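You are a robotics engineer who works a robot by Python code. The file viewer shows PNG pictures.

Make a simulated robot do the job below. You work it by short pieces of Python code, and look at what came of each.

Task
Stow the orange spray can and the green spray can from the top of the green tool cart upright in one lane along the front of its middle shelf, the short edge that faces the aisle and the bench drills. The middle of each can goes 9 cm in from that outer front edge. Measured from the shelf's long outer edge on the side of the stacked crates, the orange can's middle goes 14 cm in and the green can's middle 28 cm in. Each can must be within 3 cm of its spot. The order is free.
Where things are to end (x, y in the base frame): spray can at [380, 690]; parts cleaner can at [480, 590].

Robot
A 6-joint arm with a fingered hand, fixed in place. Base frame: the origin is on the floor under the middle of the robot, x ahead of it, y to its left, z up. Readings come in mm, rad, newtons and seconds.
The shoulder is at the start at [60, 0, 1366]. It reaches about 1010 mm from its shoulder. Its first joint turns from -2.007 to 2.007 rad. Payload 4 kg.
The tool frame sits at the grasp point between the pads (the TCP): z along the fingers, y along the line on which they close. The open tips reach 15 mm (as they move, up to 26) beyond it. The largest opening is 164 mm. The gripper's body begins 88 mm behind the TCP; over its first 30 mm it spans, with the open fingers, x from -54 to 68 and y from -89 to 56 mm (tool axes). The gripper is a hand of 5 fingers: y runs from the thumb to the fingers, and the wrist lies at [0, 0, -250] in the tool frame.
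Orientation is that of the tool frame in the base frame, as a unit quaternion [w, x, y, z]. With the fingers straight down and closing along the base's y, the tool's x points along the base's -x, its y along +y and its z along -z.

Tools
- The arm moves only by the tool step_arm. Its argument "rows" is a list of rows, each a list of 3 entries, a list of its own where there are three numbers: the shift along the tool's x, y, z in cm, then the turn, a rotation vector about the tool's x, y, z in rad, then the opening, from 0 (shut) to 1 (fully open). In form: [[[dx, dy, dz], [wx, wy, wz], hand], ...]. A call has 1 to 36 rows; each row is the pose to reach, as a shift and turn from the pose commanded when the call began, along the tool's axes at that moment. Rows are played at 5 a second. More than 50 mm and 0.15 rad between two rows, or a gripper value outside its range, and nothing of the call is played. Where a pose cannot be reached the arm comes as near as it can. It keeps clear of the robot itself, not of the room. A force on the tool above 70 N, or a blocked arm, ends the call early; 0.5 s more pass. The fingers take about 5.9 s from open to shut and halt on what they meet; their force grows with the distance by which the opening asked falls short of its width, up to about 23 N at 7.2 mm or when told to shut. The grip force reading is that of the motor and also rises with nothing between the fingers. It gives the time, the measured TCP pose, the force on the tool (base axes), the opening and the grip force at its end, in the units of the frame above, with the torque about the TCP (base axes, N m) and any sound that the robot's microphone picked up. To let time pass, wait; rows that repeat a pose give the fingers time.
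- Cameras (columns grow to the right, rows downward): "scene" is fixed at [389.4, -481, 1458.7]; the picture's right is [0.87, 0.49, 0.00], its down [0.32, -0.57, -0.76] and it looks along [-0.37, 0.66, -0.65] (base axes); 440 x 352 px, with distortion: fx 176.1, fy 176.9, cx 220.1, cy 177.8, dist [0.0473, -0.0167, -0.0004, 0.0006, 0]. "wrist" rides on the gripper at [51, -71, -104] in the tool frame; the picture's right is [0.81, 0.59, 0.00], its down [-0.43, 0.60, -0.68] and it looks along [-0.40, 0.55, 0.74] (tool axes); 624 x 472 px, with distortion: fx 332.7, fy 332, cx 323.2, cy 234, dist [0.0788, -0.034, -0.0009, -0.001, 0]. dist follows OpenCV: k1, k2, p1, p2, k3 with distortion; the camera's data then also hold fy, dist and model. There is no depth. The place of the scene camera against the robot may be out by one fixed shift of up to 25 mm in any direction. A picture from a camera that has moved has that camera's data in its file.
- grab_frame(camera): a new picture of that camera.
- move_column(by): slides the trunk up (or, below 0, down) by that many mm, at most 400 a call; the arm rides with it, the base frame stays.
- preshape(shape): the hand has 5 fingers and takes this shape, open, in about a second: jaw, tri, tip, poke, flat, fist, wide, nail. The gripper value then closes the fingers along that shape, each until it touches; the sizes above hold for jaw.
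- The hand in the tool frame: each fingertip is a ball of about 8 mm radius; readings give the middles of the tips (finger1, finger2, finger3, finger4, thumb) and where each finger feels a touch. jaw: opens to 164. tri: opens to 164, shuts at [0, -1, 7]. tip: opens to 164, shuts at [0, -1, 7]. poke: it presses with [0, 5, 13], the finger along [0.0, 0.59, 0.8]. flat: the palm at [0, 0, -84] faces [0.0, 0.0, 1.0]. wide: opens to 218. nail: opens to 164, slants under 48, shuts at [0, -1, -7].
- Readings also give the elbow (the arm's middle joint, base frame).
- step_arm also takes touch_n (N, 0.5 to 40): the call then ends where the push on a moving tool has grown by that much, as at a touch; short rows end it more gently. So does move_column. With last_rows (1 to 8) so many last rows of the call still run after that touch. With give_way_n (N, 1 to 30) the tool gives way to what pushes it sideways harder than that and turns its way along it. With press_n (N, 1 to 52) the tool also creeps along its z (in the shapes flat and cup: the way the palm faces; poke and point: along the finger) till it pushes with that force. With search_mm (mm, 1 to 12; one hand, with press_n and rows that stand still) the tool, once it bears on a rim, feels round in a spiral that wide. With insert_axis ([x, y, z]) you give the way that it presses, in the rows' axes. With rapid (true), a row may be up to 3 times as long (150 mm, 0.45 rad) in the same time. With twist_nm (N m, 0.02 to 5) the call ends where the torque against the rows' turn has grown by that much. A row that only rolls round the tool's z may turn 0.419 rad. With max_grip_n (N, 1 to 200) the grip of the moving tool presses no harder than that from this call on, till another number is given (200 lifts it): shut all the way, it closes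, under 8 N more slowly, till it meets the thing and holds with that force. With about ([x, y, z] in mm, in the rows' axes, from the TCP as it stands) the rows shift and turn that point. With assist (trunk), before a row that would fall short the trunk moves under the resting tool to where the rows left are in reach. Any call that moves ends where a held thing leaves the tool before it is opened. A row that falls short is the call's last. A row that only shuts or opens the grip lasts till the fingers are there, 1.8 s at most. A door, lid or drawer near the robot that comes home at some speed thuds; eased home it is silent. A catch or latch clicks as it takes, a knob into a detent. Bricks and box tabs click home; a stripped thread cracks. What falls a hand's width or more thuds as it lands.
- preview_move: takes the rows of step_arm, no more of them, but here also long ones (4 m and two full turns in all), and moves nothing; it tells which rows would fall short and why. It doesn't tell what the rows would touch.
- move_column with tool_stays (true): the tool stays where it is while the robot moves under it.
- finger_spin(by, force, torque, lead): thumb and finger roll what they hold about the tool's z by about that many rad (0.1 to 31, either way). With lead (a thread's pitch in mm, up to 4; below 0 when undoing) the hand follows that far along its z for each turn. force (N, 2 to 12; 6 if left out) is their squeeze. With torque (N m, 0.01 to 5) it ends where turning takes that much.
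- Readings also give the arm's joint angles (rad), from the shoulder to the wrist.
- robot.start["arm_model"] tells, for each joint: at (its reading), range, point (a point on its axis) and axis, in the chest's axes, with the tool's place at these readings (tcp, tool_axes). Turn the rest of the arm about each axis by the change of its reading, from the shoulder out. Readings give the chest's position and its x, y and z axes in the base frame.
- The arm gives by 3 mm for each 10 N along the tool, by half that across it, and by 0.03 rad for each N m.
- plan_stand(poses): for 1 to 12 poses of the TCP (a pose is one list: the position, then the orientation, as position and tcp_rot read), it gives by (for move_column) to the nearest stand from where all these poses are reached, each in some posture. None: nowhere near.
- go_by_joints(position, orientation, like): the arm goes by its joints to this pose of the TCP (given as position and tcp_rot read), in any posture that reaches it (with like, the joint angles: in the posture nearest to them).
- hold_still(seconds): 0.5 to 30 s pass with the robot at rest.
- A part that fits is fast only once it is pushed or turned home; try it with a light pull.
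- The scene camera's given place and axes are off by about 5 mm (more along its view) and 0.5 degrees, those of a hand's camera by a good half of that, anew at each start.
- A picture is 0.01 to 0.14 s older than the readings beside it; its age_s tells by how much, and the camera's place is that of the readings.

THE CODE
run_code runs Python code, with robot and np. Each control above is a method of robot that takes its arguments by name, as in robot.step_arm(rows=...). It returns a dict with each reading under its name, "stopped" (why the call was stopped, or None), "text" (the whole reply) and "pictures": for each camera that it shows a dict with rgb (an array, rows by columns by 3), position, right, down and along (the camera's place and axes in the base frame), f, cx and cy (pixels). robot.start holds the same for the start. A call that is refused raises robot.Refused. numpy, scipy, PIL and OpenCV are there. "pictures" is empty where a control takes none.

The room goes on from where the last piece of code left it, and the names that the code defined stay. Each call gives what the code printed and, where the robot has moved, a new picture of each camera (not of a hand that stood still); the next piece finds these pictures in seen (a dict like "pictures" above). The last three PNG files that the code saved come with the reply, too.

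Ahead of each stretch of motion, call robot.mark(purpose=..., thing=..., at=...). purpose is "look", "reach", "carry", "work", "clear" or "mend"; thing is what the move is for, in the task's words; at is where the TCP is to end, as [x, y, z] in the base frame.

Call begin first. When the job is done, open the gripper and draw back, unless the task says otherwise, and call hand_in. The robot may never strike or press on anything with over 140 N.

Request:
begin()

```text
The code runs in /workdir/runs/start0.
t: 0.0
position: [104.1, 476.3, 1108.5]
tcp_rot: [0.0, 0.0, 1.0, -0.001]
force: [0.1, 0.7, 1.0]
ft_torque: [0.01, 0.02, 0.0]
finger_gap: 163.9
gripper_force: 0.1
shape: jaw
fingertips: [[85.5, -27.5, 6.5], [52.4, 73.5, 7.2], [-53.6, 73.0, 6.6], [-84.7, -27.6, 6.9], [0.1, -89.9, 6.5]]
joint angles: [-1.478, 0.489, 0.0, 2.005, 0.0, 0.646, -0.094]
elbow: [77.8, 198.3, 1658.9]
trunk travel left (down, up): [-894.0, 96.0]
chest position: [-0.1, 2.7, 1364.8]
chest axes: [[1.0, 0.0004, 0.0002], [-0.0004, 1.0, -0.0027], [-0.0002, 0.0027, 1.0]]
at 0 s; pictures: scene, wrist
```

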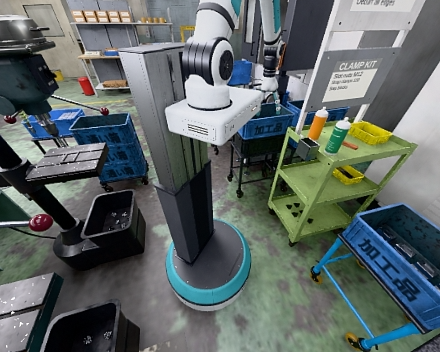

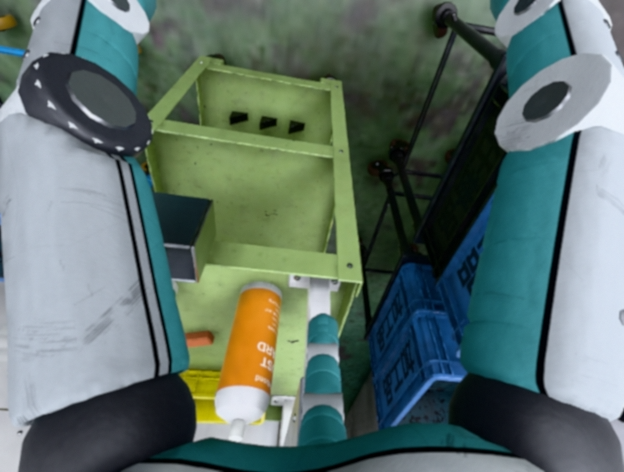

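```python
import cv2, json
from PIL import Image
s=robot.start
print(s.keys())
print(s['arm_model'])
for k,p in s['pictures'].items():
    print(k,{a:b for a,b in p.items() if a!='rgb'})
sc=s['pictures']['scene']; wr=s['pictures']['wrist']
Image.fromarray(sc['rgb']).resize((1320,1056),Image.LANCZOS).save('a.png')
Image.fromarray(sc['rgb'][60:280,220:440]).resize((1320,1320),Image.LANCZOS).save('b.png')
Image.fromarray(wr['rgb']).resize((1560,1180),Image.LANCZOS).save('c.png')
```

```text
dict_keys(['stopped', 'text', 't', 'position', 'tcp_rot', 'force', 'ft_torque', 'finger_gap', 'gripper_force', 'shape', 'fingertips', 'joint angles', 'elbow', 'trunk travel left (down, up)', 'chest position', 'chest axes', 'pictures', 'arm_model'])
{'at': [-1.47794, 0.48817, 0.0, 2.00608, 0.00017, 0.6456, -0.09338], 'range': [[-1.95477, 1.95477], [-0.31416, 2.70526], [0.0, 0.0], [0.03491, 2.56563], [-2.86234, 2.86234], [-1.41372, 1.41372], [-3.00197, 3.00197]], 'point': [[60.2, -3.4, -99.7], [60.2, -3.7, 0.3], [64.8, 45.5, 93.9], [78.8, 194.6, 294.1], [88.9, 303.4, 214.7], [104.2, 469.0, -4.2], [104.2, 469.3, -74.2]], 'axis': [[-0.0002, 0.0027, -1.0], [-0.9957, 0.0927, 0.0004], [0.0, 0.0, 0.0], [-0.9957, 0.0927, 0.0004], [0.0558, 0.6025, -0.7962], [-0.9957, 0.0929, 0.0005], [-0.0001, 0.0044, -1.0]], 'slides': [False, False, False, False, False, False, False], 'tcp': [104.2, 470.1, -254.2], 'tool_axes': [[-1.0, -0.0004, 0.0001], [-0.0004, 1.0, 0.0044], [-0.0001, 0.0044, -1.0]]}
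scene {'position': array([ 389.4, -481. , 1458.7]), 'right': array([0.8722, 0.4892, 0.    ]), 'down': array([ 0.3177, -0.5666, -0.7603]), 'along': array([-0.3719,  0.6631, -0.6496]), 'f': 176.1, 'cx': 220.1, 'cy': 177.8, 'fy': 176.9, 'dist': array([ 0.0473, -0.0167, -0.0004,  0.0006,  0.    ]), 'model': 'radial', 'age_s': 0.025}
wrist {'position': array([  52.4,  405.8, 1212.2]), 'right': array([-0.8093,  0.5873, -0.0017]), 'down': array([0.4308, 0.5956, 0.678 ]), 'along': array([ 0.3993,  0.5479, -0.7351]), 'f': 332.7, 'cx': 323.2, 'cy': 234.0, 'fy': 332.0, 'dist': array([ 0.0788, -0.034 , -0.0009, -0.001 ,  0.    ]), 'model': 'radial', 'age_s': 0.045}
at 0 s; pictures: a.png, b.png, c.png
```

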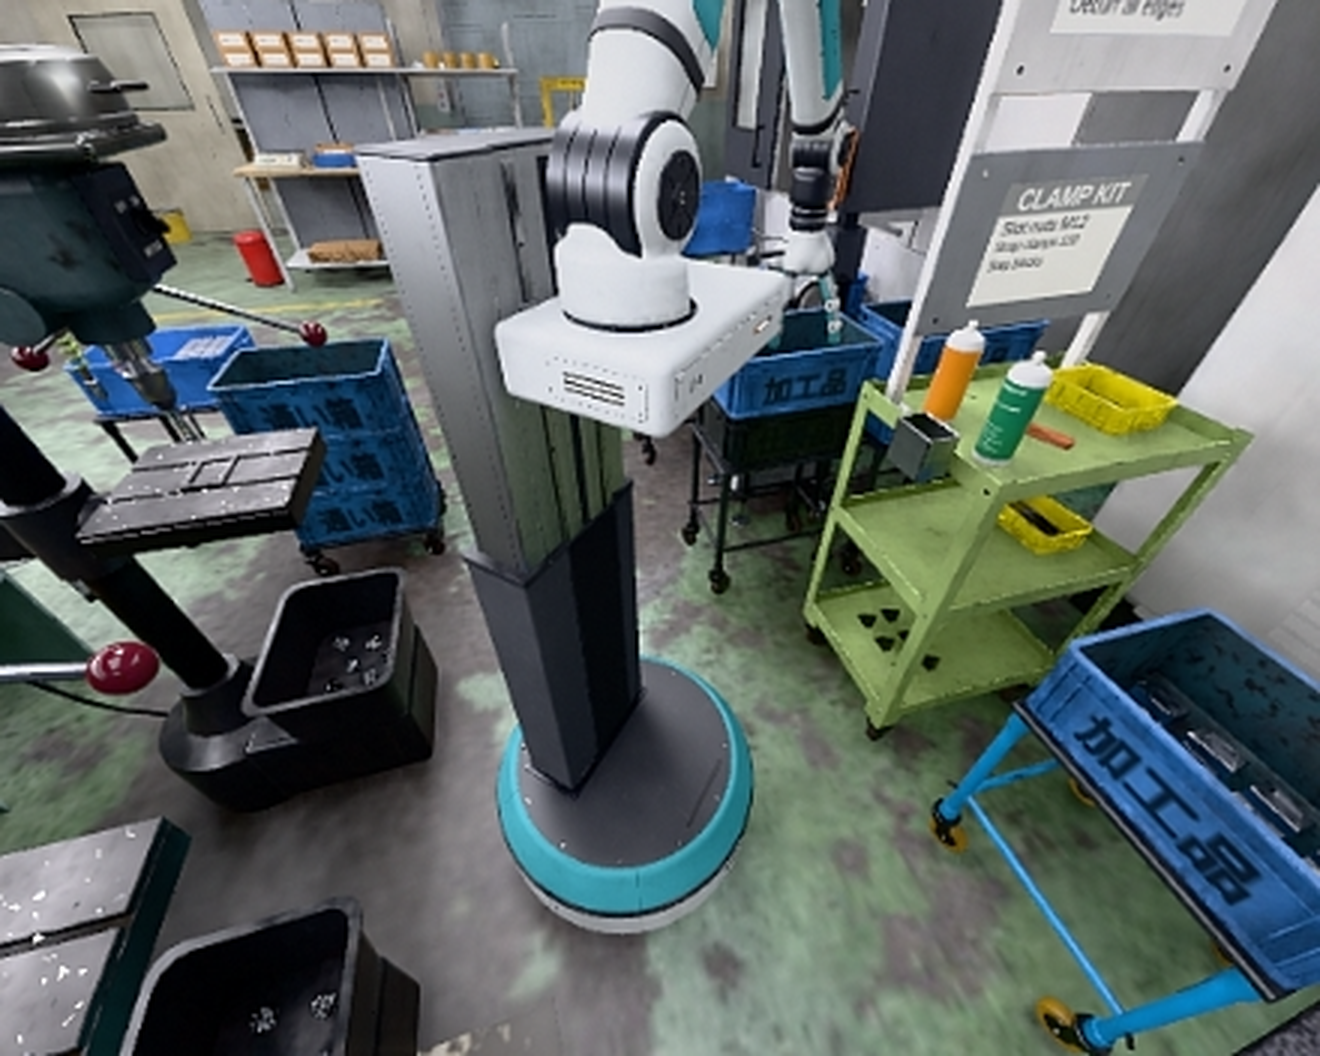

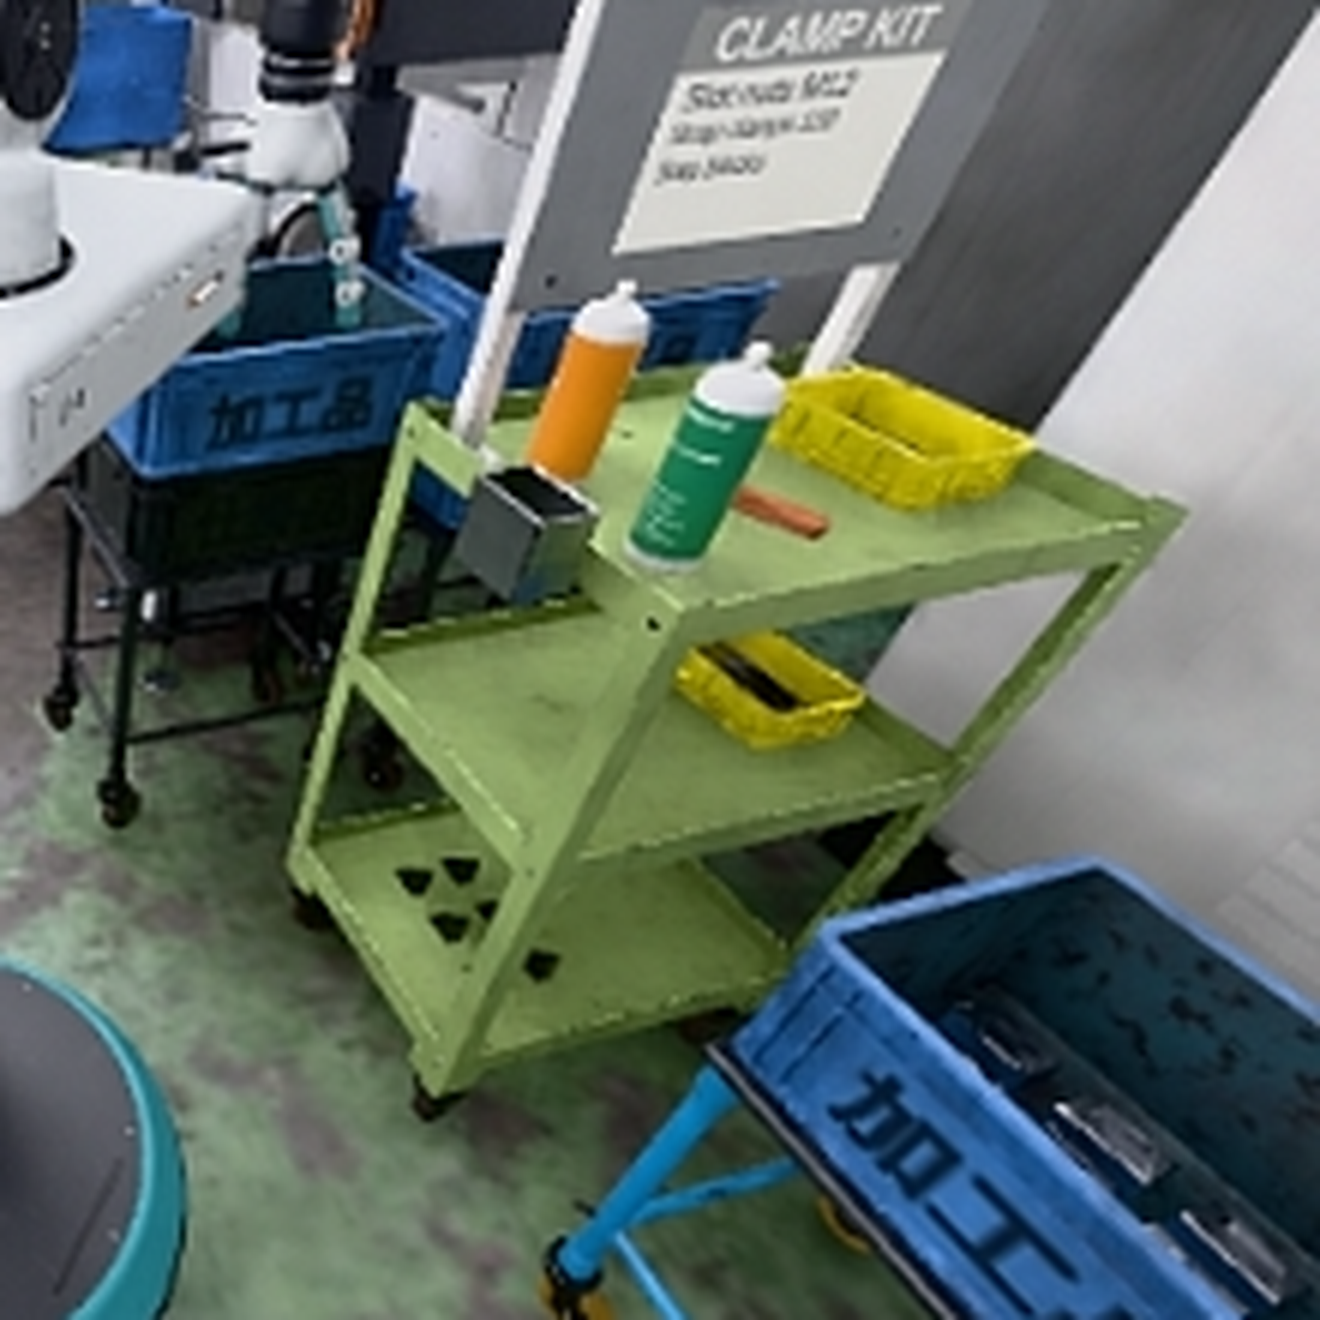

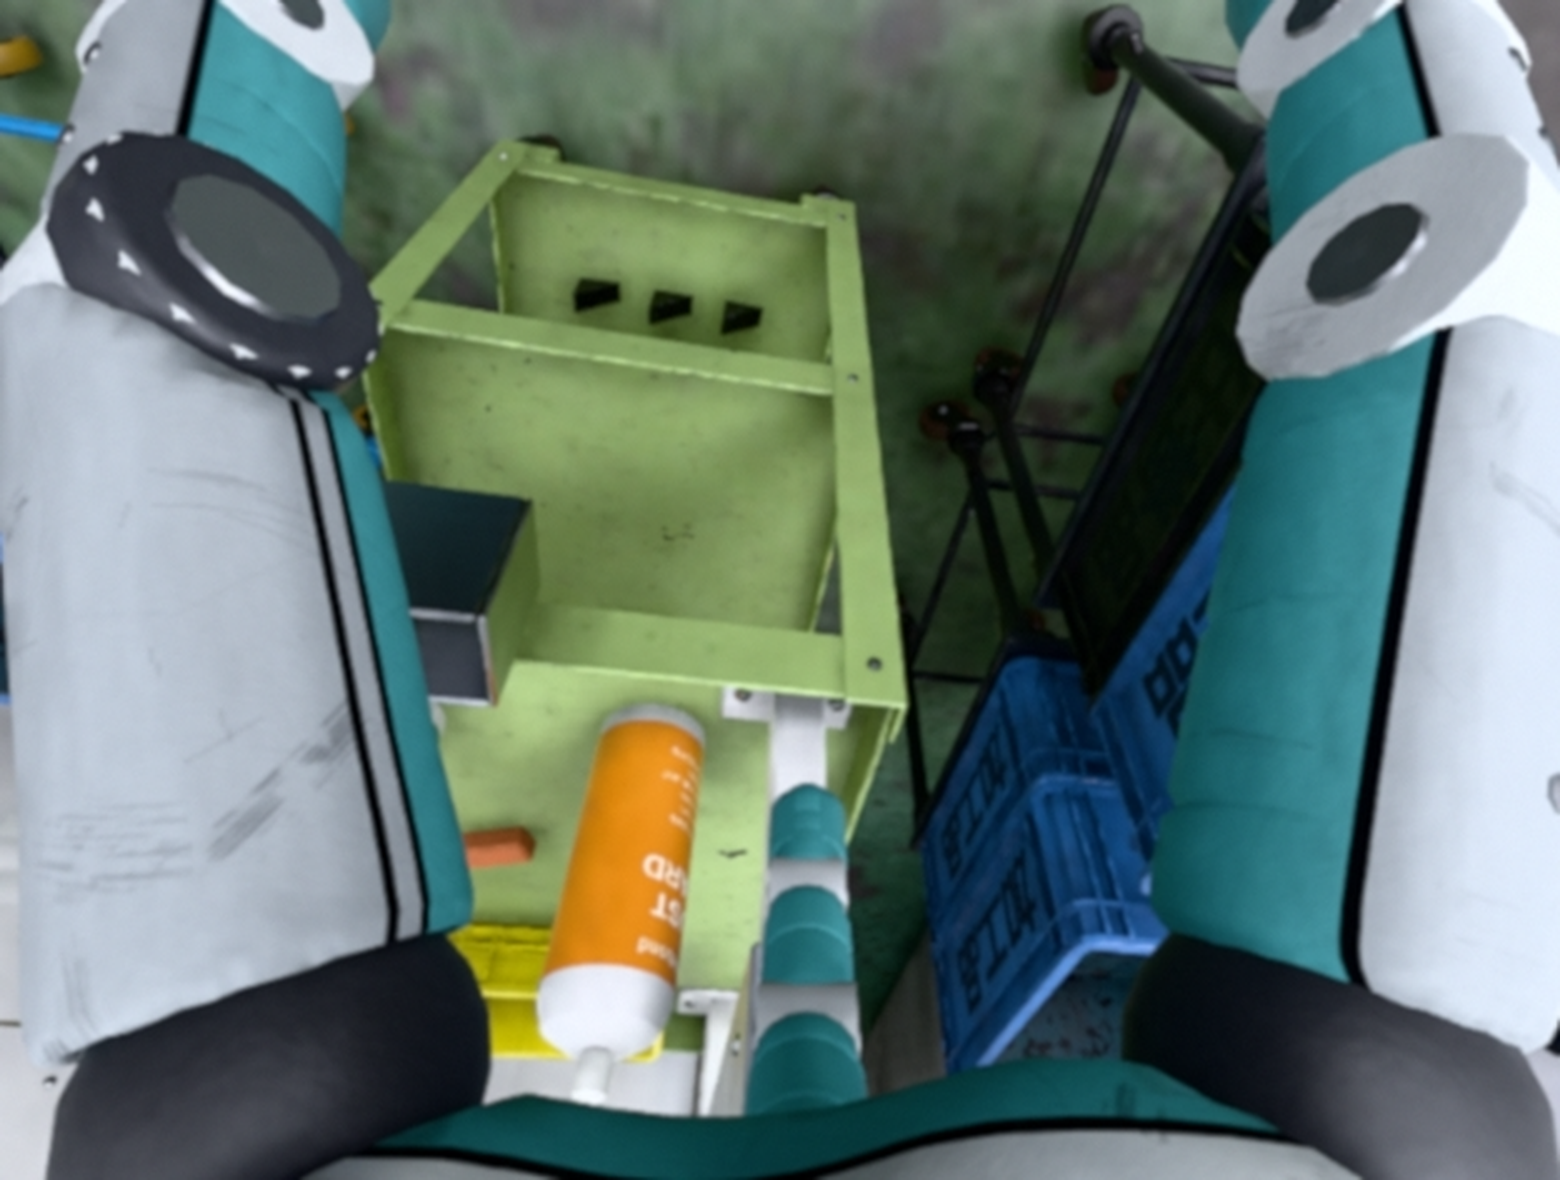

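```python
from scipy.spatial.transform import Rotation as Ro
np.set_printoptions(precision=3,suppress=True,linewidth=150)
def K(p): return np.array([[p['f'],0,p['cx']],[0,p.get('fy',p['f']),p['cy']],[0,0,1.]])
def RC(p): return np.array([p['right'],p['down'],p['along']]).T
def ray(p,uv):
    n=cv2.undistortPoints(np.array([[uv]],float),K(p),np.array(p['dist']))[0,0]
    d=RC(p)@np.array([n[0],n[1],1]); return np.array(p['position'],float),d/np.linalg.norm(d)
def proj(p,X):
    X=np.atleast_2d(X).astype(float); c=(X-p['position'])@RC(p)
    return cv2.projectPoints(c,np.zeros(3),np.zeros(3),K(p),np.array(p['dist']))[0][:,0]
def tri(*rs):
    A=sum(np.eye(3)-np.outer(d,d) for o,d in rs); b=sum((np.eye(3)-np.outer(d,d))@o for o,d in rs)
    X=np.linalg.solve(A,b); return X,[round(float(np.linalg.norm(np.cross(X-o,d))),1) for o,d in rs]
def atz(p,uv,z):
    o,d=ray(p,uv); return o+d*(z-o[2])/d[2]
B=lambda x,y:((x+.5)/6-.5+220,(y+.5)/6-.5+60)
C=lambda x,y:((x+.5)/2.5-.5,(y+.5)/2.5-.5)
F={'topLbolt':((412,430),(874,663)),'midLbolt':((348,657),(853,377)),'botRbolt':((435,1078),(502,156)),'topLcorner':((413,402),(905,703)),
'box top front L':((483,472),(484,617)),'box bot front L':((452,555),(530,500)),'box top back L':((530,462),(494,703)),'orange nozzle':((627,287),(592,1090)),'midlip L':((362,657),(832,392)),'spot':((627,434),(733,853)),'stain':((560,700),(678,533)),
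'blk':((415,880),(742,317)),'blk2':((450,925),(671,305))}
for k,(a,b) in F.items(): print(k,*tri(ray(sc,B(*a)),ray(wr,C(*b))))
# multiple frames for denoise
def avg(cam,n=6):
    ps=[robot.grab_frame(camera=cam)['pictures'][cam] for i in range(n)]
    p=dict(ps[-1]); p['rgb']=np.mean([q['rgb'].astype(float) for q in ps],0).round().astype(np.uint8); return p
sc0=avg('scene'); wr0=avg('wrist',3)
def crop(p,x0,y0,x1,y1,s,name):
    Image.fromarray(p['rgb'][y0:y1,x0:x1]).resize(((x1-x0)*s,(y1-y0)*s),Image.BICUBIC).save(name)
crop(sc0,270,95,370,195,12,'a.png')
crop(sc0,255,155,355,255,12,'b.png')
```

```text
topLbolt [236.567 715.801 905.715] [13.0, 13.0]
midLbolt [233.28  706.522 594.462] [11.9, 11.9]
botRbolt [508.35  443.722 188.477] [6.4, 6.4]
topLcorner [227.734 731.286 929.559] [13.7, 13.7]
box top front L [330.492 538.852 958.637] [13.7, 13.7]
box bot front L [328.402 536.115 871.712] [10.3, 10.3]
box top back L [367.7   577.542 961.299] [11.6, 11.6]
orange nozzle [ 397.324  709.256 1088.314] [9.8, 9.8]
midlip L [251.456 702.984 603.598] [11.1, 11.1]
spot [450.206 852.062 889.018] [12.7, 12.7]
stain [483.897 763.968 572.862] [19.9, 19.9]
blk [404.771 736.866 216.003] [12.6, 12.6]
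blk2 [466.702 674.025 217.418] [13.4, 13.4]
at 0 s; pictures: a.png, b.png
```

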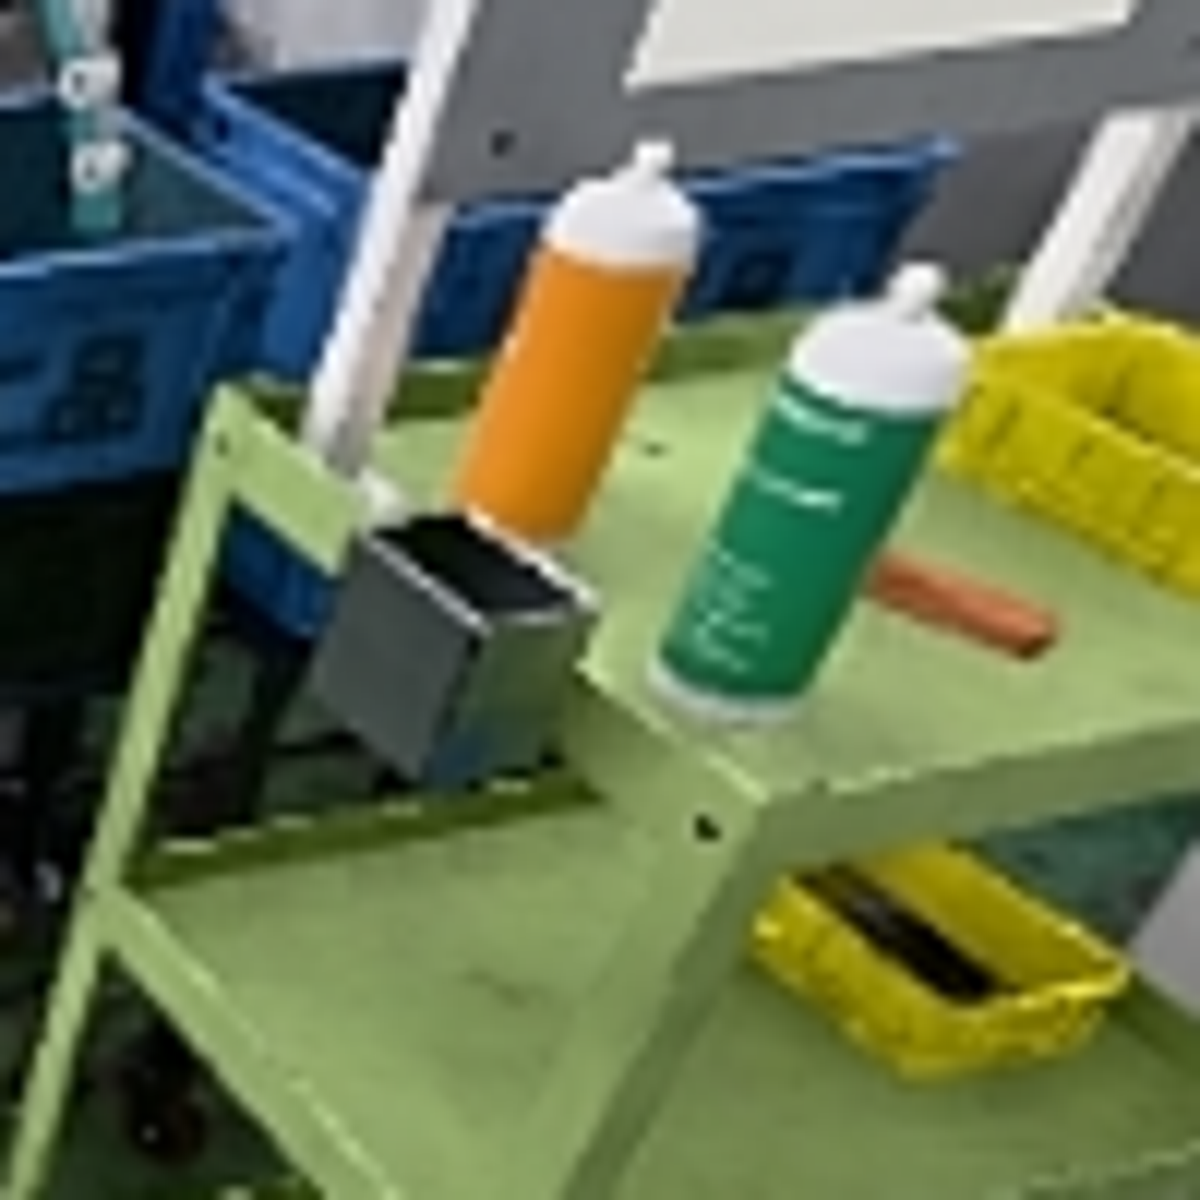

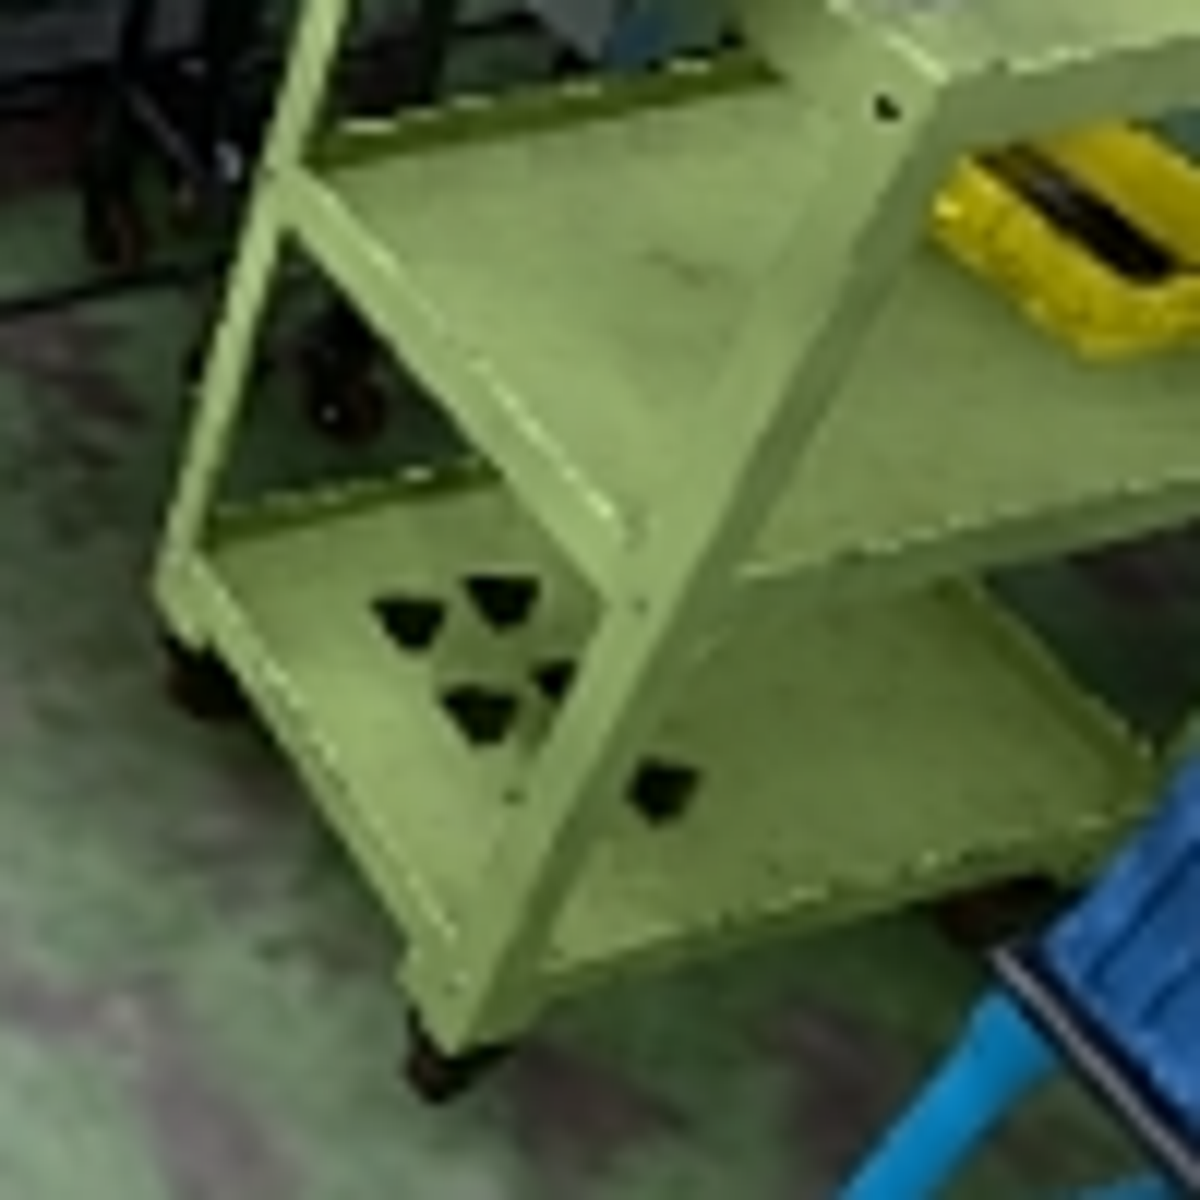

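```python
def Rq(q): return Ro.from_quat([q[1],q[2],q[3],q[0]]).as_matrix()
def qR(R):
    q=Ro.from_matrix(R).as_quat(); return [float(q[3]),float(q[0]),float(q[1]),float(q[2])]
R0=Rq(s['tcp_rot']); P0=np.array(s['position'])
tips=P0+np.array(s['fingertips'])@R0.T
print(tips); print(proj(sc,tips))
from PIL import ImageDraw
def over(p,box,sx,name,pts=[],lines=[]):
    x0,y0,x1,y1=box
    im=Image.fromarray(p['rgb'][y0:y1,x0:x1]).resize((int((x1-x0)*sx),int((y1-y0)*sx)),Image.BICUBIC); d=ImageDraw.Draw(im)
    T=lambda uv:((uv[0]-x0+.5)*sx-.5,(uv[1]-y0+.5)*sx-.5)
    for X in pts:
        u,v=T(proj(p,X)[0]); d.ellipse([u-3,v-3,u+3,v+3],outline='red')
    for L in lines:
        L=np.array(L,float); Q=np.concatenate([np.linspace(a,b,8) for a,b in zip(L[:-1],L[1:])])
        c=(Q-p['position'])@RC(p); ok=(c[:,2]>10)&(np.hypot(c[:,0],c[:,1])<1.6*c[:,2])
        uv=proj(p,Q)
        for i in range(len(Q)-1):
            if ok[i] and ok[i+1]: d.line([T(uv[i]),T(uv[i+1])],fill='magenta')
    im.save(name)
circ=lambda c,r:[[c[0]+r*np.cos(a),c[1]+r*np.sin(a),c[2]] for a in np.linspace(0,2*np.pi,25)]
over(sc0,(230,30,320,130),12,'a.png',pts=list(tips)+[P0+R0@[0,0,-z] for z in (88,135,180,250)])
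over(sc0,(150,60,280,330),5,'b.png',pts=[[0,0,0],[60,0,1366],[60,0,1266]],lines=[circ([0,0,0],250),circ([0,0,200],250)])
crop(wr0,130,40,390,300,5,'c.png')
```

```text
[[  18.6    448.787 1102.055]
 [  51.7    549.785 1101.153]
 [ 157.7    549.287 1101.754]
 [ 188.8    448.686 1101.655]
 [ 104.     386.387 1102.18 ]]
[[243.769 110.28 ]
 [255.922 105.851]
 [273.816 108.833]
 [274.04  116.037]
 [254.2   117.067]]
at 0 s; pictures: a.png, b.png, c.png
```

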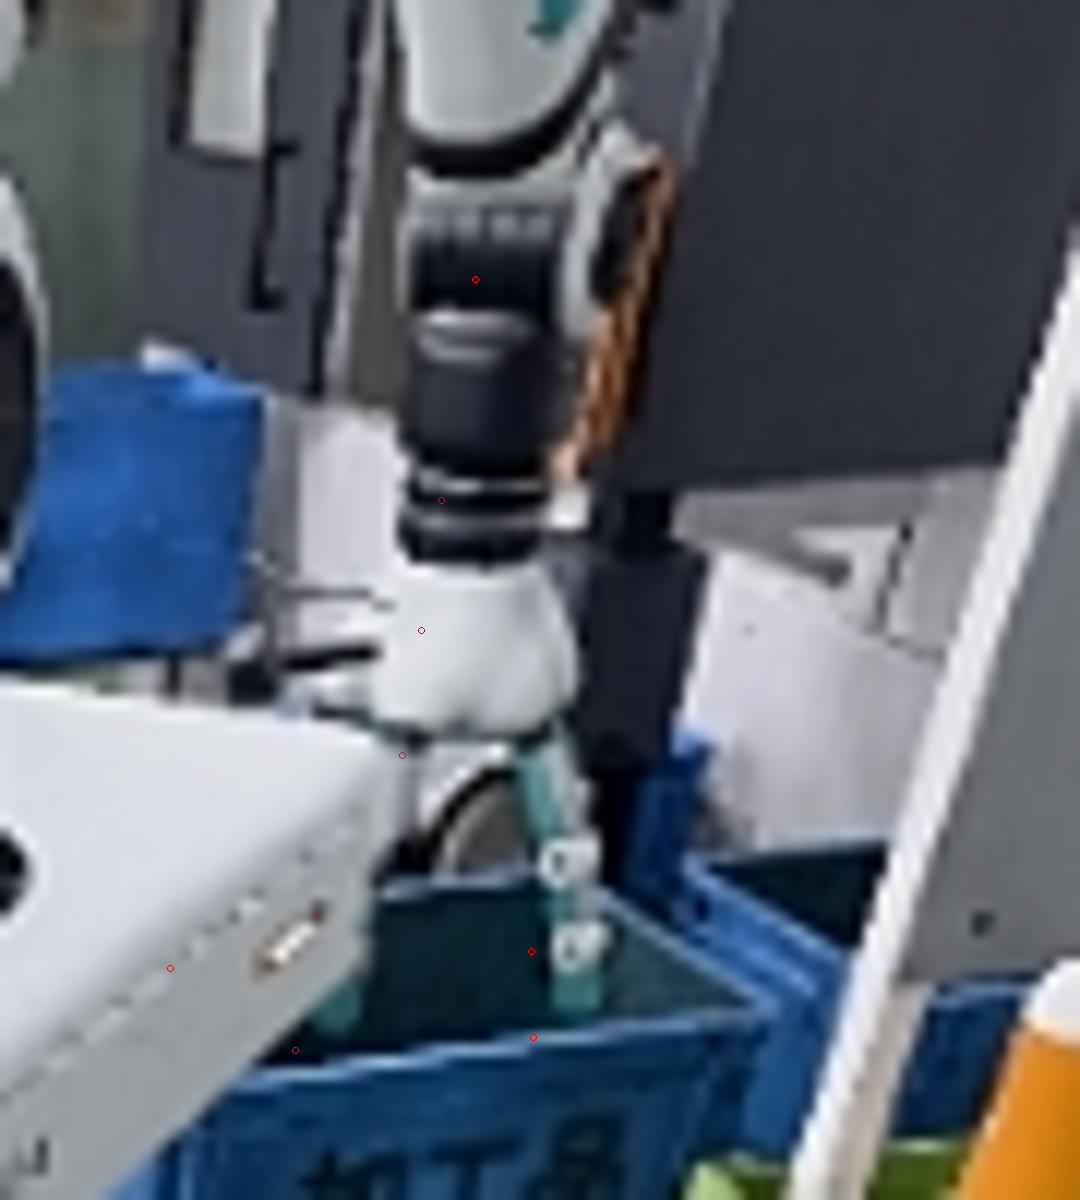

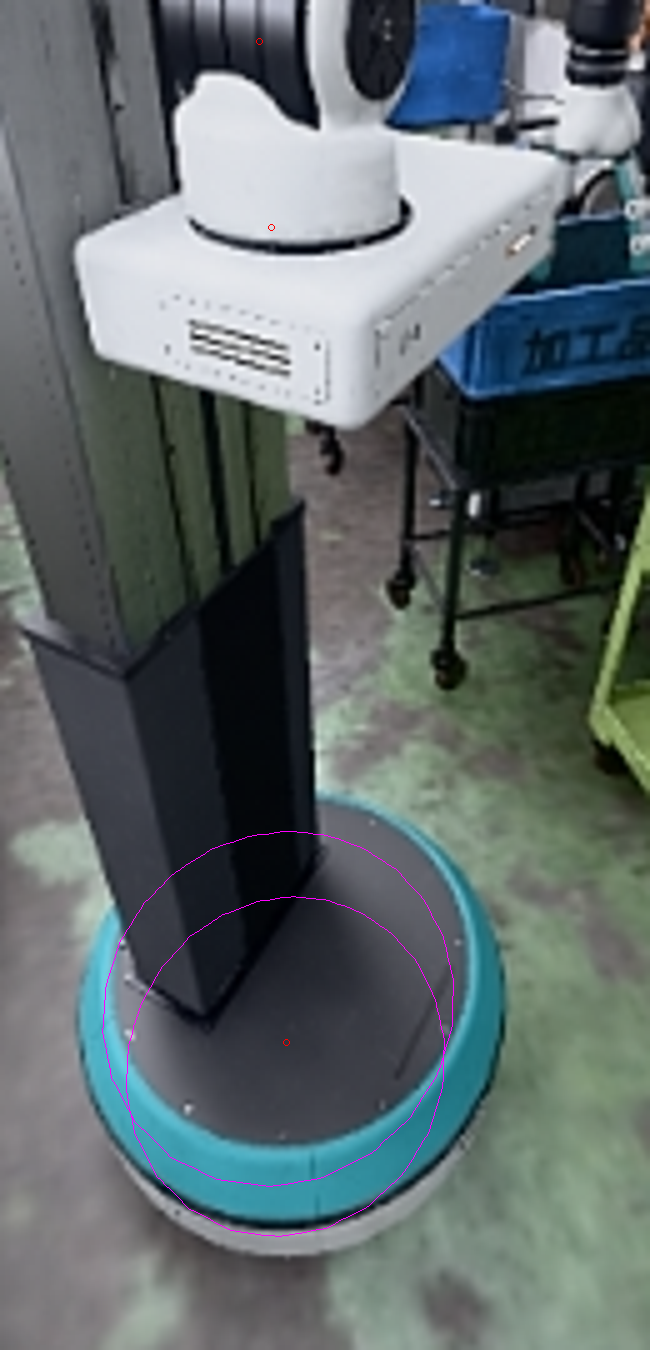

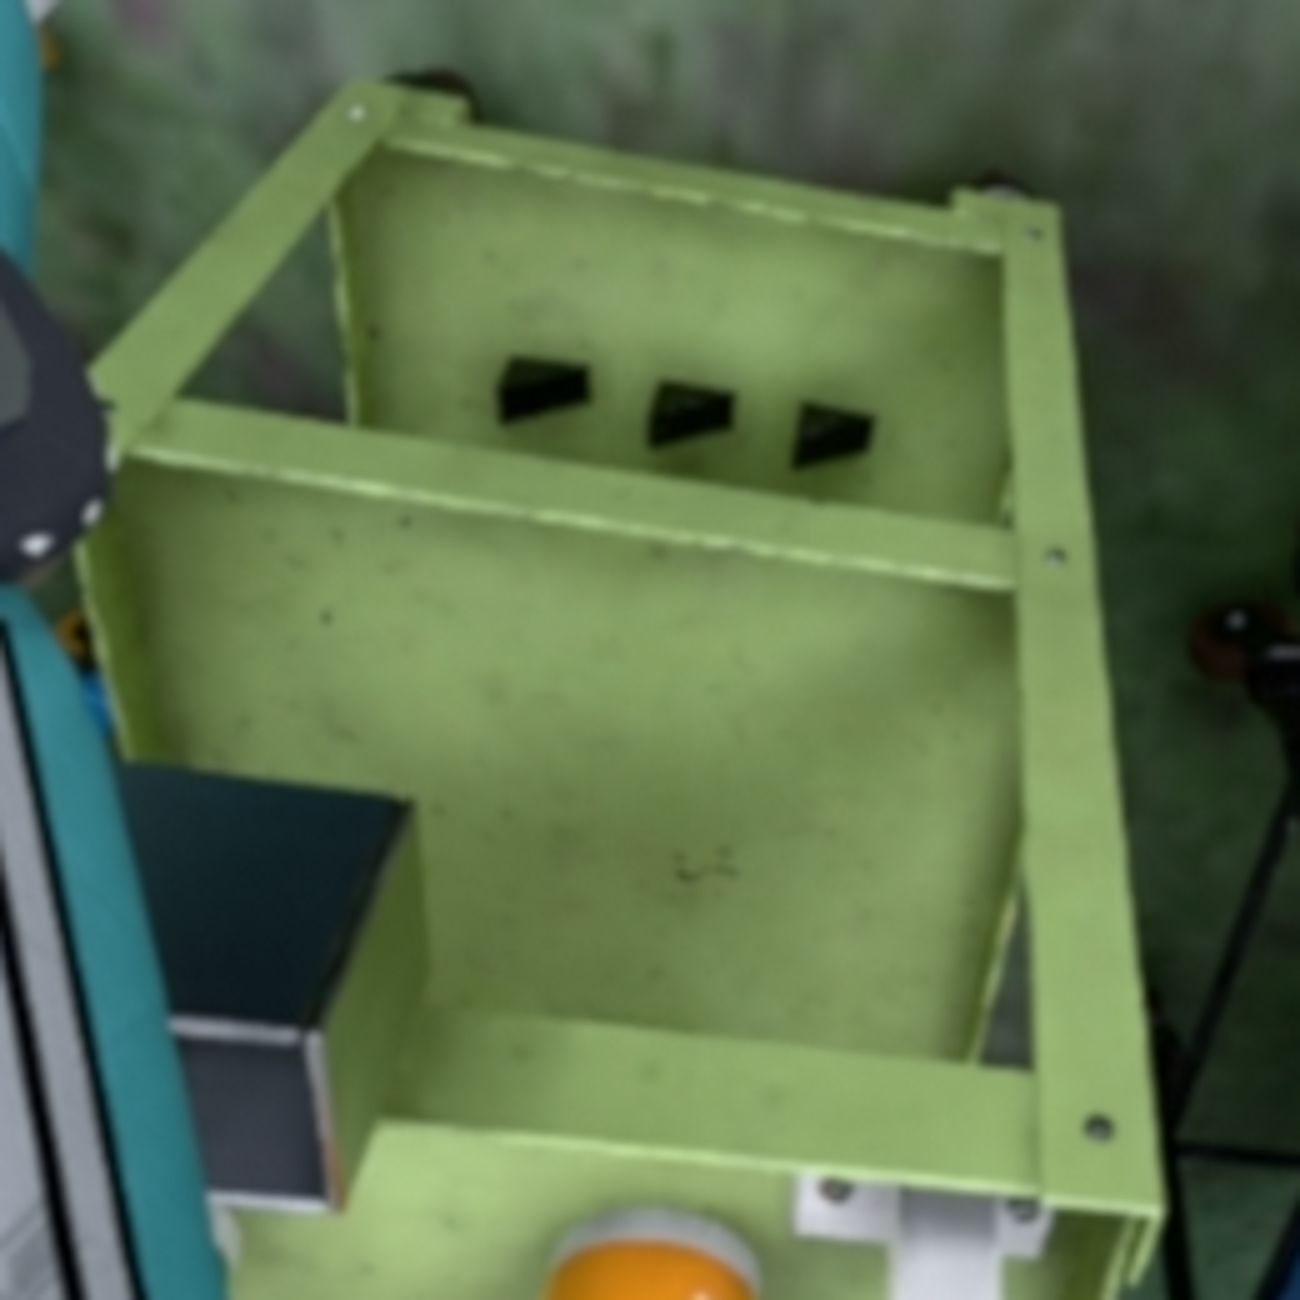

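```python
from scipy.optimize import least_squares
def cr(x0,y0,sx): return lambda x,y:np.array([(x+.5)/sx-.5+x0,(y+.5)/sx-.5+y0])
a_=cr(270,95,12); b_=cr(255,155,12); f_=cr(230,30,12); c_=cr(130,40,5)
par=dict(sx=0,sy=0,sz=0,sa=0,sb=0,sc=0,wx=0,wy=0,wz=0,wa=0,wb=0,wc=0,ox=220,oy=725,yaw=np.pi/4,W=420,L=700,zt=920,ztb=880,zm=600,zmb=560,b1=900,b2=590,b3=190,bu=18,
 bx0=200,bx1=300,bv=-55,bvb=0,bzt=950,bzb=860,ou=130,ov=100,oz=1080,gu=330,gv=80,gz=1080)
prior=dict(sx=15,sy=15,sz=15,sa=.006,sb=.006,sc=.006,wx=2.5,wy=2.5,wz=3,wa=.004,wb=.004,wc=.004)
def cw(q,X):
    X=np.array(X,float); y=q['yaw']; U=np.array([np.sin(y),-np.cos(y),0]); V=np.array([np.cos(y),np.sin(y),0])
    return np.array([q['ox'],q['oy'],0])+X[...,0:1]*U+X[...,1:2]*V+X[...,2:3]*np.array([0,0,1])
def wc(q,X):
    y=q['yaw']; M=np.array([[np.sin(y),-np.cos(y),0],[np.cos(y),np.sin(y),0],[0,0,1]])
    return (np.array(X,float)-[q['ox'],q['oy'],0])@M.T
def cam(q,p):
    p2=dict(p); R=RC(p)
    if p['f']<200: p2['position']=p['position']+np.array([q['sx'],q['sy'],q['sz']]); R=R@Ro.from_rotvec([q['sa'],q['sb'],q['sc']]).as_matrix()
    else: p2['position']=p['position']+R@np.array([q['wx'],q['wy'],q['wz']]); R=R@Ro.from_rotvec([q['wa'],q['wb'],q['wc']]).as_matrix()
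    p2['right'],p2['down'],p2['along']=R.T; return p2
obs=[(sc,a_(222,445),'bu,0,b1',.4),(sc,a_(707,826),'W-bu,0,b1',.4),(sc,a_(222,385),'0,0,zt',.7),(sc,a_(765,800),'W,0,zt',.6),(sc,b_(270,173),'bu,0,b2',.5),(sc,b_(640,606),'W-bu,0,b2',.4),(sc,b_(455,988),'W-bu,0,b3',.5),(sc,b_(175,560),'bu,0,b3',.8),
(sc,B(1188,512),'W,L,zt',.7),(sc,a_(362,530),'bx0,bv,bzt',.6),(sc,a_(480,628),'bx1,bv,bzt',.6),(sc,a_(599,605),'bx1,bvb,bzt',.6),(sc,a_(472,510),'bx0,bvb,bzt',.6),(sc,a_(305,678),'bx0,bv,bzb',.7),(sc,a_(420,790),'bx1,bv,bzb',.7),(sc,a_(655,150),'ou,ov,oz',.5),(sc,a_(922,277),'gu,gv,gz',.5),
(wr,c_(357,111),'W-bu,0,b3',.5),(wr,c_(1035,233),'bu,0,b3',.5),(wr,c_(1056,555),'bu,0,b2',.5),(wr,c_(1099,1128),'bu,0,b1',.5),(wr,c_(1162,1208),'0,0,zt',1),(wr,c_(320,1028),'bx0,bv,bzt',1),(wr,c_(414,800),'bx0,bv,bzb',1),(wr,c_(342,1210),'bx0,bvb,bzt',1),(wr,C(590,1095),'ou,ov,oz',4),
(sc,a_(732,680),'gu,gv,ztb+3',1)]
wobs=[(sc,f_(578,997),tips[3],.7),(sc,f_(335,1018),tips[4],.7)]
lobs=[(wr,c_(135,452),'0,2,zm','W,2,zm',.7),(wr,c_(1010,584),'0,2,zm','W,2,zm',.7),(wr,c_(180,400),'0,2,zmb','W,2,zmb',.7),(wr,c_(1010,528),'0,2,zmb','W,2,zmb',.7),(wr,c_(385,1126),'0,2,zt','W,2,zt',1),(wr,c_(1035,1190),'0,2,zt','W,2,zt',1),(wr,c_(440,1005),'0,2,ztb','W,2,ztb',1),(wr,c_(1030,1072),'0,2,ztb','W,2,ztb',.7),
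(sc,b_(320,185),'0,2,zm','W,2,zm',.6),(sc,b_(620,525),'0,2,zm','W,2,zm',.6),(sc,b_(295,232),'0,2,zmb','W,2,zmb',.6),(sc,b_(603,607),'0,2,zmb','W,2,zmb',.6),(sc,a_(235,497),'0,2,ztb','W,2,ztb',.6),(sc,a_(335,578),'0,2,ztb','W,2,ztb',.6),(sc,b_(740,580),'W-2,0,zm','W-2,400,zm',.6),(sc,b_(1190,484),'W-2,0,zm','W-2,400,zm',.6)]
def fit(par):
    ks=list(par)
    def res(x):
        q=dict(zip(ks,x)); r=[q[k]/v for k,v in prior.items()]
        for p,uv,e,sg in obs: r+=list((proj(cam(q,p),cw(q,eval(e,{},q)))[0]-uv)/sg)
        for p,uv,X,sg in wobs: r+=list((proj(cam(q,p),X)[0]-uv)/sg)
        for p,uv,e1,e2,sg,*rad in lobs:
            o,d=ray(cam(q,p),uv); A=cw(q,eval(e1,{},q)); Bb=cw(q,eval(e2,{},q)); t=(Bb-A)/np.linalg.norm(Bb-A); n=np.cross(d,t); n/=np.linalg.norm(n)
            X,_=tri((o,d),(A,t)); dist=(A-o)@n
            if rad: dist=abs(dist)-eval(rad[0],{},q)
            r.append(dist/np.linalg.norm(X-o)*p['f']/sg)
        return np.array(r)
    S=least_squares(res,np.array([par[k] for k in ks],float),x_scale='jac',loss='soft_l1',f_scale=2)
    sd=np.sqrt(np.diag(np.linalg.pinv(S.jac.T@S.jac,rcond=1e-15)))
    print('; '.join(f'{k} {v:.4g}±{e:.2g}' for k,v,e in zip(ks,S.x,sd))); print(S.fun.round(1))
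    return dict(zip(ks,S.x))
Q=fit(par)
print(cw(Q,[140,90,0]),cw(Q,[280,90,0]),cw(Q,[Q['ou'],Q['ov'],0]),cw(Q,[Q['gu'],Q['gv'],0]))
```

```text
sx -11.97±6; sy -5.149±13; sz -13.22±6.2; sa -0.00318±0.0039; sb -0.00154±0.0043; sc -0.001236±0.0038; wx -0.07069±2.4; wy 0.7279±2; wz -0.2903±2.7; wa -0.000597±0.0031; wb -0.0007816±0.0029; wc -0.0005959±0.0029; ox 217.6±3; oy 722±6.2; yaw 0.7845±0.0044; W 413±6.2; L 547.5±11; zt 923.7±4.4; ztb 877.5±5; zm 599.7±8.9; zmb 552.4±9.6; b1 898.5±4.7; b2 573.7±9.2; b3 198.9±15; bu 16.43±1.3; bx0 207.4±3.4; bx1 299.3±5.4; bv -60.76±2.9; bvb 1.583±3.1; bzt 950.9±4.1; bzb 866.8±5.4; ou 136.8±4.8; ov 98.65±6; oz 1087±3.8; gu 277.9±9.1; gv 119.7±9.8; gz 1078±5.4
[-0.8 -0.3 -0.9 -0.5 -0.3 -0.2 -0.   0.3 -0.1 -0.1 -0.2 -0.1 -0.3 -0.7  0.3  0.2 -0.7  0.2 -0.5  0.   0.9  1.   0.3 -0.2 -0.   0.3 -0.2 -0.1  0.1
  0.6 -0.9  0.1 -0.1 -0.1  0.4  0.3 -0.2  0.4  0.   0.6 -0.1 -0.6  0.  -0.1  0.1  0.1  0.   0.2 -0.4  0.   0.4  0.1 -0.1 -0.2  0.3 -0.9 -0.3  0.5
 -0.1 -0.   0.4 -0.1 -0.  -0.1 -0.3 -0.1 -0.1  0.4  0.1 -0.6  0.4 -0.1  0.5 -0.1 -0.4 -0.9 -0.   0.2  0.   0.1  0.  -0.8 -0.3 -0.3 -0.2 -0.9]
[380.168 686.508   0.   ] [479.078 587.427   0.   ] [384.047 694.864   0.   ] [498.613 609.827   0.   ]
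at 0 s; pictures: none, as the robot has not moved
```

```python
par=dict(Q); par.update(ro=28,rg=33)
lobs+=[(wr,C(602,730),'ou,ov,880','ou,ov,1000',1,'ro'),(wr,C(545,965),'ou,ov,880','ou,ov,1000',1,'ro'),(wr,C(704,750),'ou,ov,880','ou,ov,1000',1,'ro'),(wr,C(676,985),'ou,ov,880','ou,ov,1000',1,'ro'),
(sc,a_(537,250),'ou,ov,880','ou,ov,1000',.5,'ro'),(sc,a_(458,490),'ou,ov,880','ou,ov,1000',.5,'ro'),(sc,a_(686,275),'ou,ov,880','ou,ov,1000',.5,'ro'),(sc,a_(585,515),'ou,ov,880','ou,ov,1000',.5,'ro'),
(sc,a_(780,380),'gu,gv,880','gu,gv,1000',.5,'rg'),(sc,a_(660,650),'gu,gv,880','gu,gv,1000',.5,'rg'),(sc,a_(945,420),'gu,gv,880','gu,gv,1000',.5,'rg'),(sc,a_(815,680),'gu,gv,880','gu,gv,1000',.5,'rg')]
Q=fit(par)
def model(q):
    W,L=q['W'],q['L']; ls=[]
    for z in (q['zt'],q['ztb'],q['zm'],q['zmb']): ls.append([[0,0,z],[W,0,z],[W,L,z],[0,L,z],[0,0,z]])
    for u,v in ((0,0),(W,0),(35,0),(W-35,0)): ls.append([[u,v,180],[u,v,q['zt']]])
    for z in (q['bzt'],q['bzb']): ls.append([[q['bx0'],0,z],[q['bx0'],q['bv'],z],[q['bx1'],q['bv'],z],[q['bx1'],0,z],[q['bx0'],0,z]])
    for z in (q['ztb']+3,q['ztb']+165):
        ls.append(circ([q['ou'],q['ov'],z],q['ro'])); ls.append(circ([q['gu'],q['gv'],z],q['rg']))
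    return [cw(q,l) for l in ls]
over(cam(Q,sc0),(260,95,380,215),10,'a.png',lines=model(Q),pts=[cw(Q,[Q['gu'],Q['gv'],Q['gz']]),cw(Q,[Q['ou'],Q['ov'],Q['oz']])])
over(cam(Q,wr0),(130,40,400,472),3,'b.png',lines=model(Q))
S_=cam(Q,sc);W_=cam(Q,wr)
for n,uv in dict(postL=C(773,722),postR=C(824,728),footL=C(724,716),footR=C(843,726),stick1=C(532,845),stick2=C(470,850),tray=C(500,928)).items(): print(n,wc(Q,atz(W_,uv,Q['ztb']+5)))
for n,uv in dict(stick2=a_(1045,640),tray1=B(770,440),tray2=B(910,510)).items(): print(n,wc(Q,atz(S_,uv,Q['ztb']+5)))
for n,uv in dict(mtray1=B(690,700),mtray2=B(760,750)).items(): print(n,wc(Q,atz(S_,uv,Q['zmb']+5)))
print('shoulder',wc(Q,[60,0,0]),'tcp',wc(Q,P0),'scene',wc(Q,S_['position']))
A3=cr(0,0,3)
for n,uv,z in (('bluewheel',A3(950,845),0),('bluewheel2',A3(1058,1045),0),('bluecorner',A3(1017,705),600),('bluecorner',A3(1017,705),650),('bluetop',A3(1070,640),800),('bluetop2',A3(1210,608),800),('blackwheel',A3(718,592),0),('blackwheel2',A3(690,545),0),('blackwheel3',A3(850,575),0)):
    X=atz(S_,uv,z); print(n,X,wc(Q,X))
```

```text
sx -11.81±6; sy -5.161±13; sz -13.26±6.2; sa -0.003056±0.0039; sb -0.001724±0.0043; sc -0.001131±0.0038; wx -0.0684±2.4; wy 0.7108±2; wz -0.2849±2.7; wa -0.000517±0.0031; wb -0.0008163±0.0029; wc -0.0005741±0.0029; ox 217.5±3; oy 721.9±6.2; yaw 0.7845±0.0044; W 413±6.2; L 547.2±11; zt 923.7±4.4; ztb 877.6±5; zm 599.7±8.9; zmb 552.5±9.6; b1 898.5±4.7; b2 573.7±9.2; b3 198.9±15; bu 16.44±1.3; bx0 207.4±3.4; bx1 299.3±5.4; bv -60.7±2.9; bvb 1.637±3.1; bzt 950.9±4.1; bzb 866.8±5.4; ou 136.9±2.5; ov 98.78±3.3; oz 1087±3.4; gu 278±8.9; gv 119.6±9.8; gz 1078±5.4; ro 32.19±0.85; rg 32.46±1.8
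[-0.8 -0.3 -0.9 -0.5 -0.3 -0.2 -0.   0.3 -0.1 -0.1 -0.2 -0.1 -0.3 -0.7  0.3  0.2 -0.7  0.2 -0.5  0.   0.9  1.   0.3 -0.2 -0.   0.3 -0.1 -0.1  0.1
  0.6 -0.9  0.1 -0.1 -0.1  0.4  0.3 -0.2  0.4  0.   0.6 -0.1 -0.6  0.1 -0.1  0.1  0.1  0.   0.2 -0.4  0.   0.4  0.1 -0.1 -0.2  0.3 -0.9 -0.3  0.5
 -0.1 -0.   0.4 -0.1 -0.  -0.1 -0.3 -0.2 -0.1  0.4  0.1 -0.6  0.4 -0.1  0.5 -0.1 -0.4 -0.9 -0.   0.2  0.   0.  -0.  -0.8 -0.3 -0.3 -0.2 -0.9 -0.1
  0.1 -0.   0.1  0.3 -0.6  0.1 -0.2  0.2 -0.1 -0.2  0.2]
postL [ 63.695  81.795 882.552]
postR [ 30.649  82.667 882.552]
footL [ 94.967  80.663 882.552]
footR [ 19.021  78.671 882.552]
stick1 [221.881 255.047 882.552]
stick2 [267.316 268.464 882.552]
tray [255.494 394.14  882.552]
stick2 [293.693 286.845 882.552]
tray1 [123.75  387.883 882.552]
tray2 [287.204 399.409 882.552]
mtray1 [191.493 387.502 557.504]
mtray2 [291.449 398.185 557.504]
shoulder [ 399.657 -621.466    0.   ] tcp [  93.706 -253.77  1108.5  ] scene [ 968.104 -740.14  1445.444]
bluewheel [744.572 308.986   0.   ] [664.588  81.33    0.   ]
bluewheel2 [970.981  32.824   0.   ] [1019.992   46.478    0.   ]
bluecorner [664.67  277.835 600.   ] [630.188   2.772 600.   ]
bluecorner [647.692 232.651 650.   ] [650.173 -41.164 650.   ]
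bluetop [658.535 257.075 800.   ] [640.547 -16.236 800.   ]
bluetop2 [845.472 435.954 800.   ] [646.006 242.44  800.   ]
blackwheel [-103.53   796.642    0.   ] [-279.7   -174.415    0.   ]
blackwheel2 [-313.033  978.273    0.   ] [-556.255 -194.379    0.   ]
blackwheel3 [ 298.283 1125.957    0.   ] [-228.913  342.617    0.   ]
at 0 s; pictures: a.png, b.png
```

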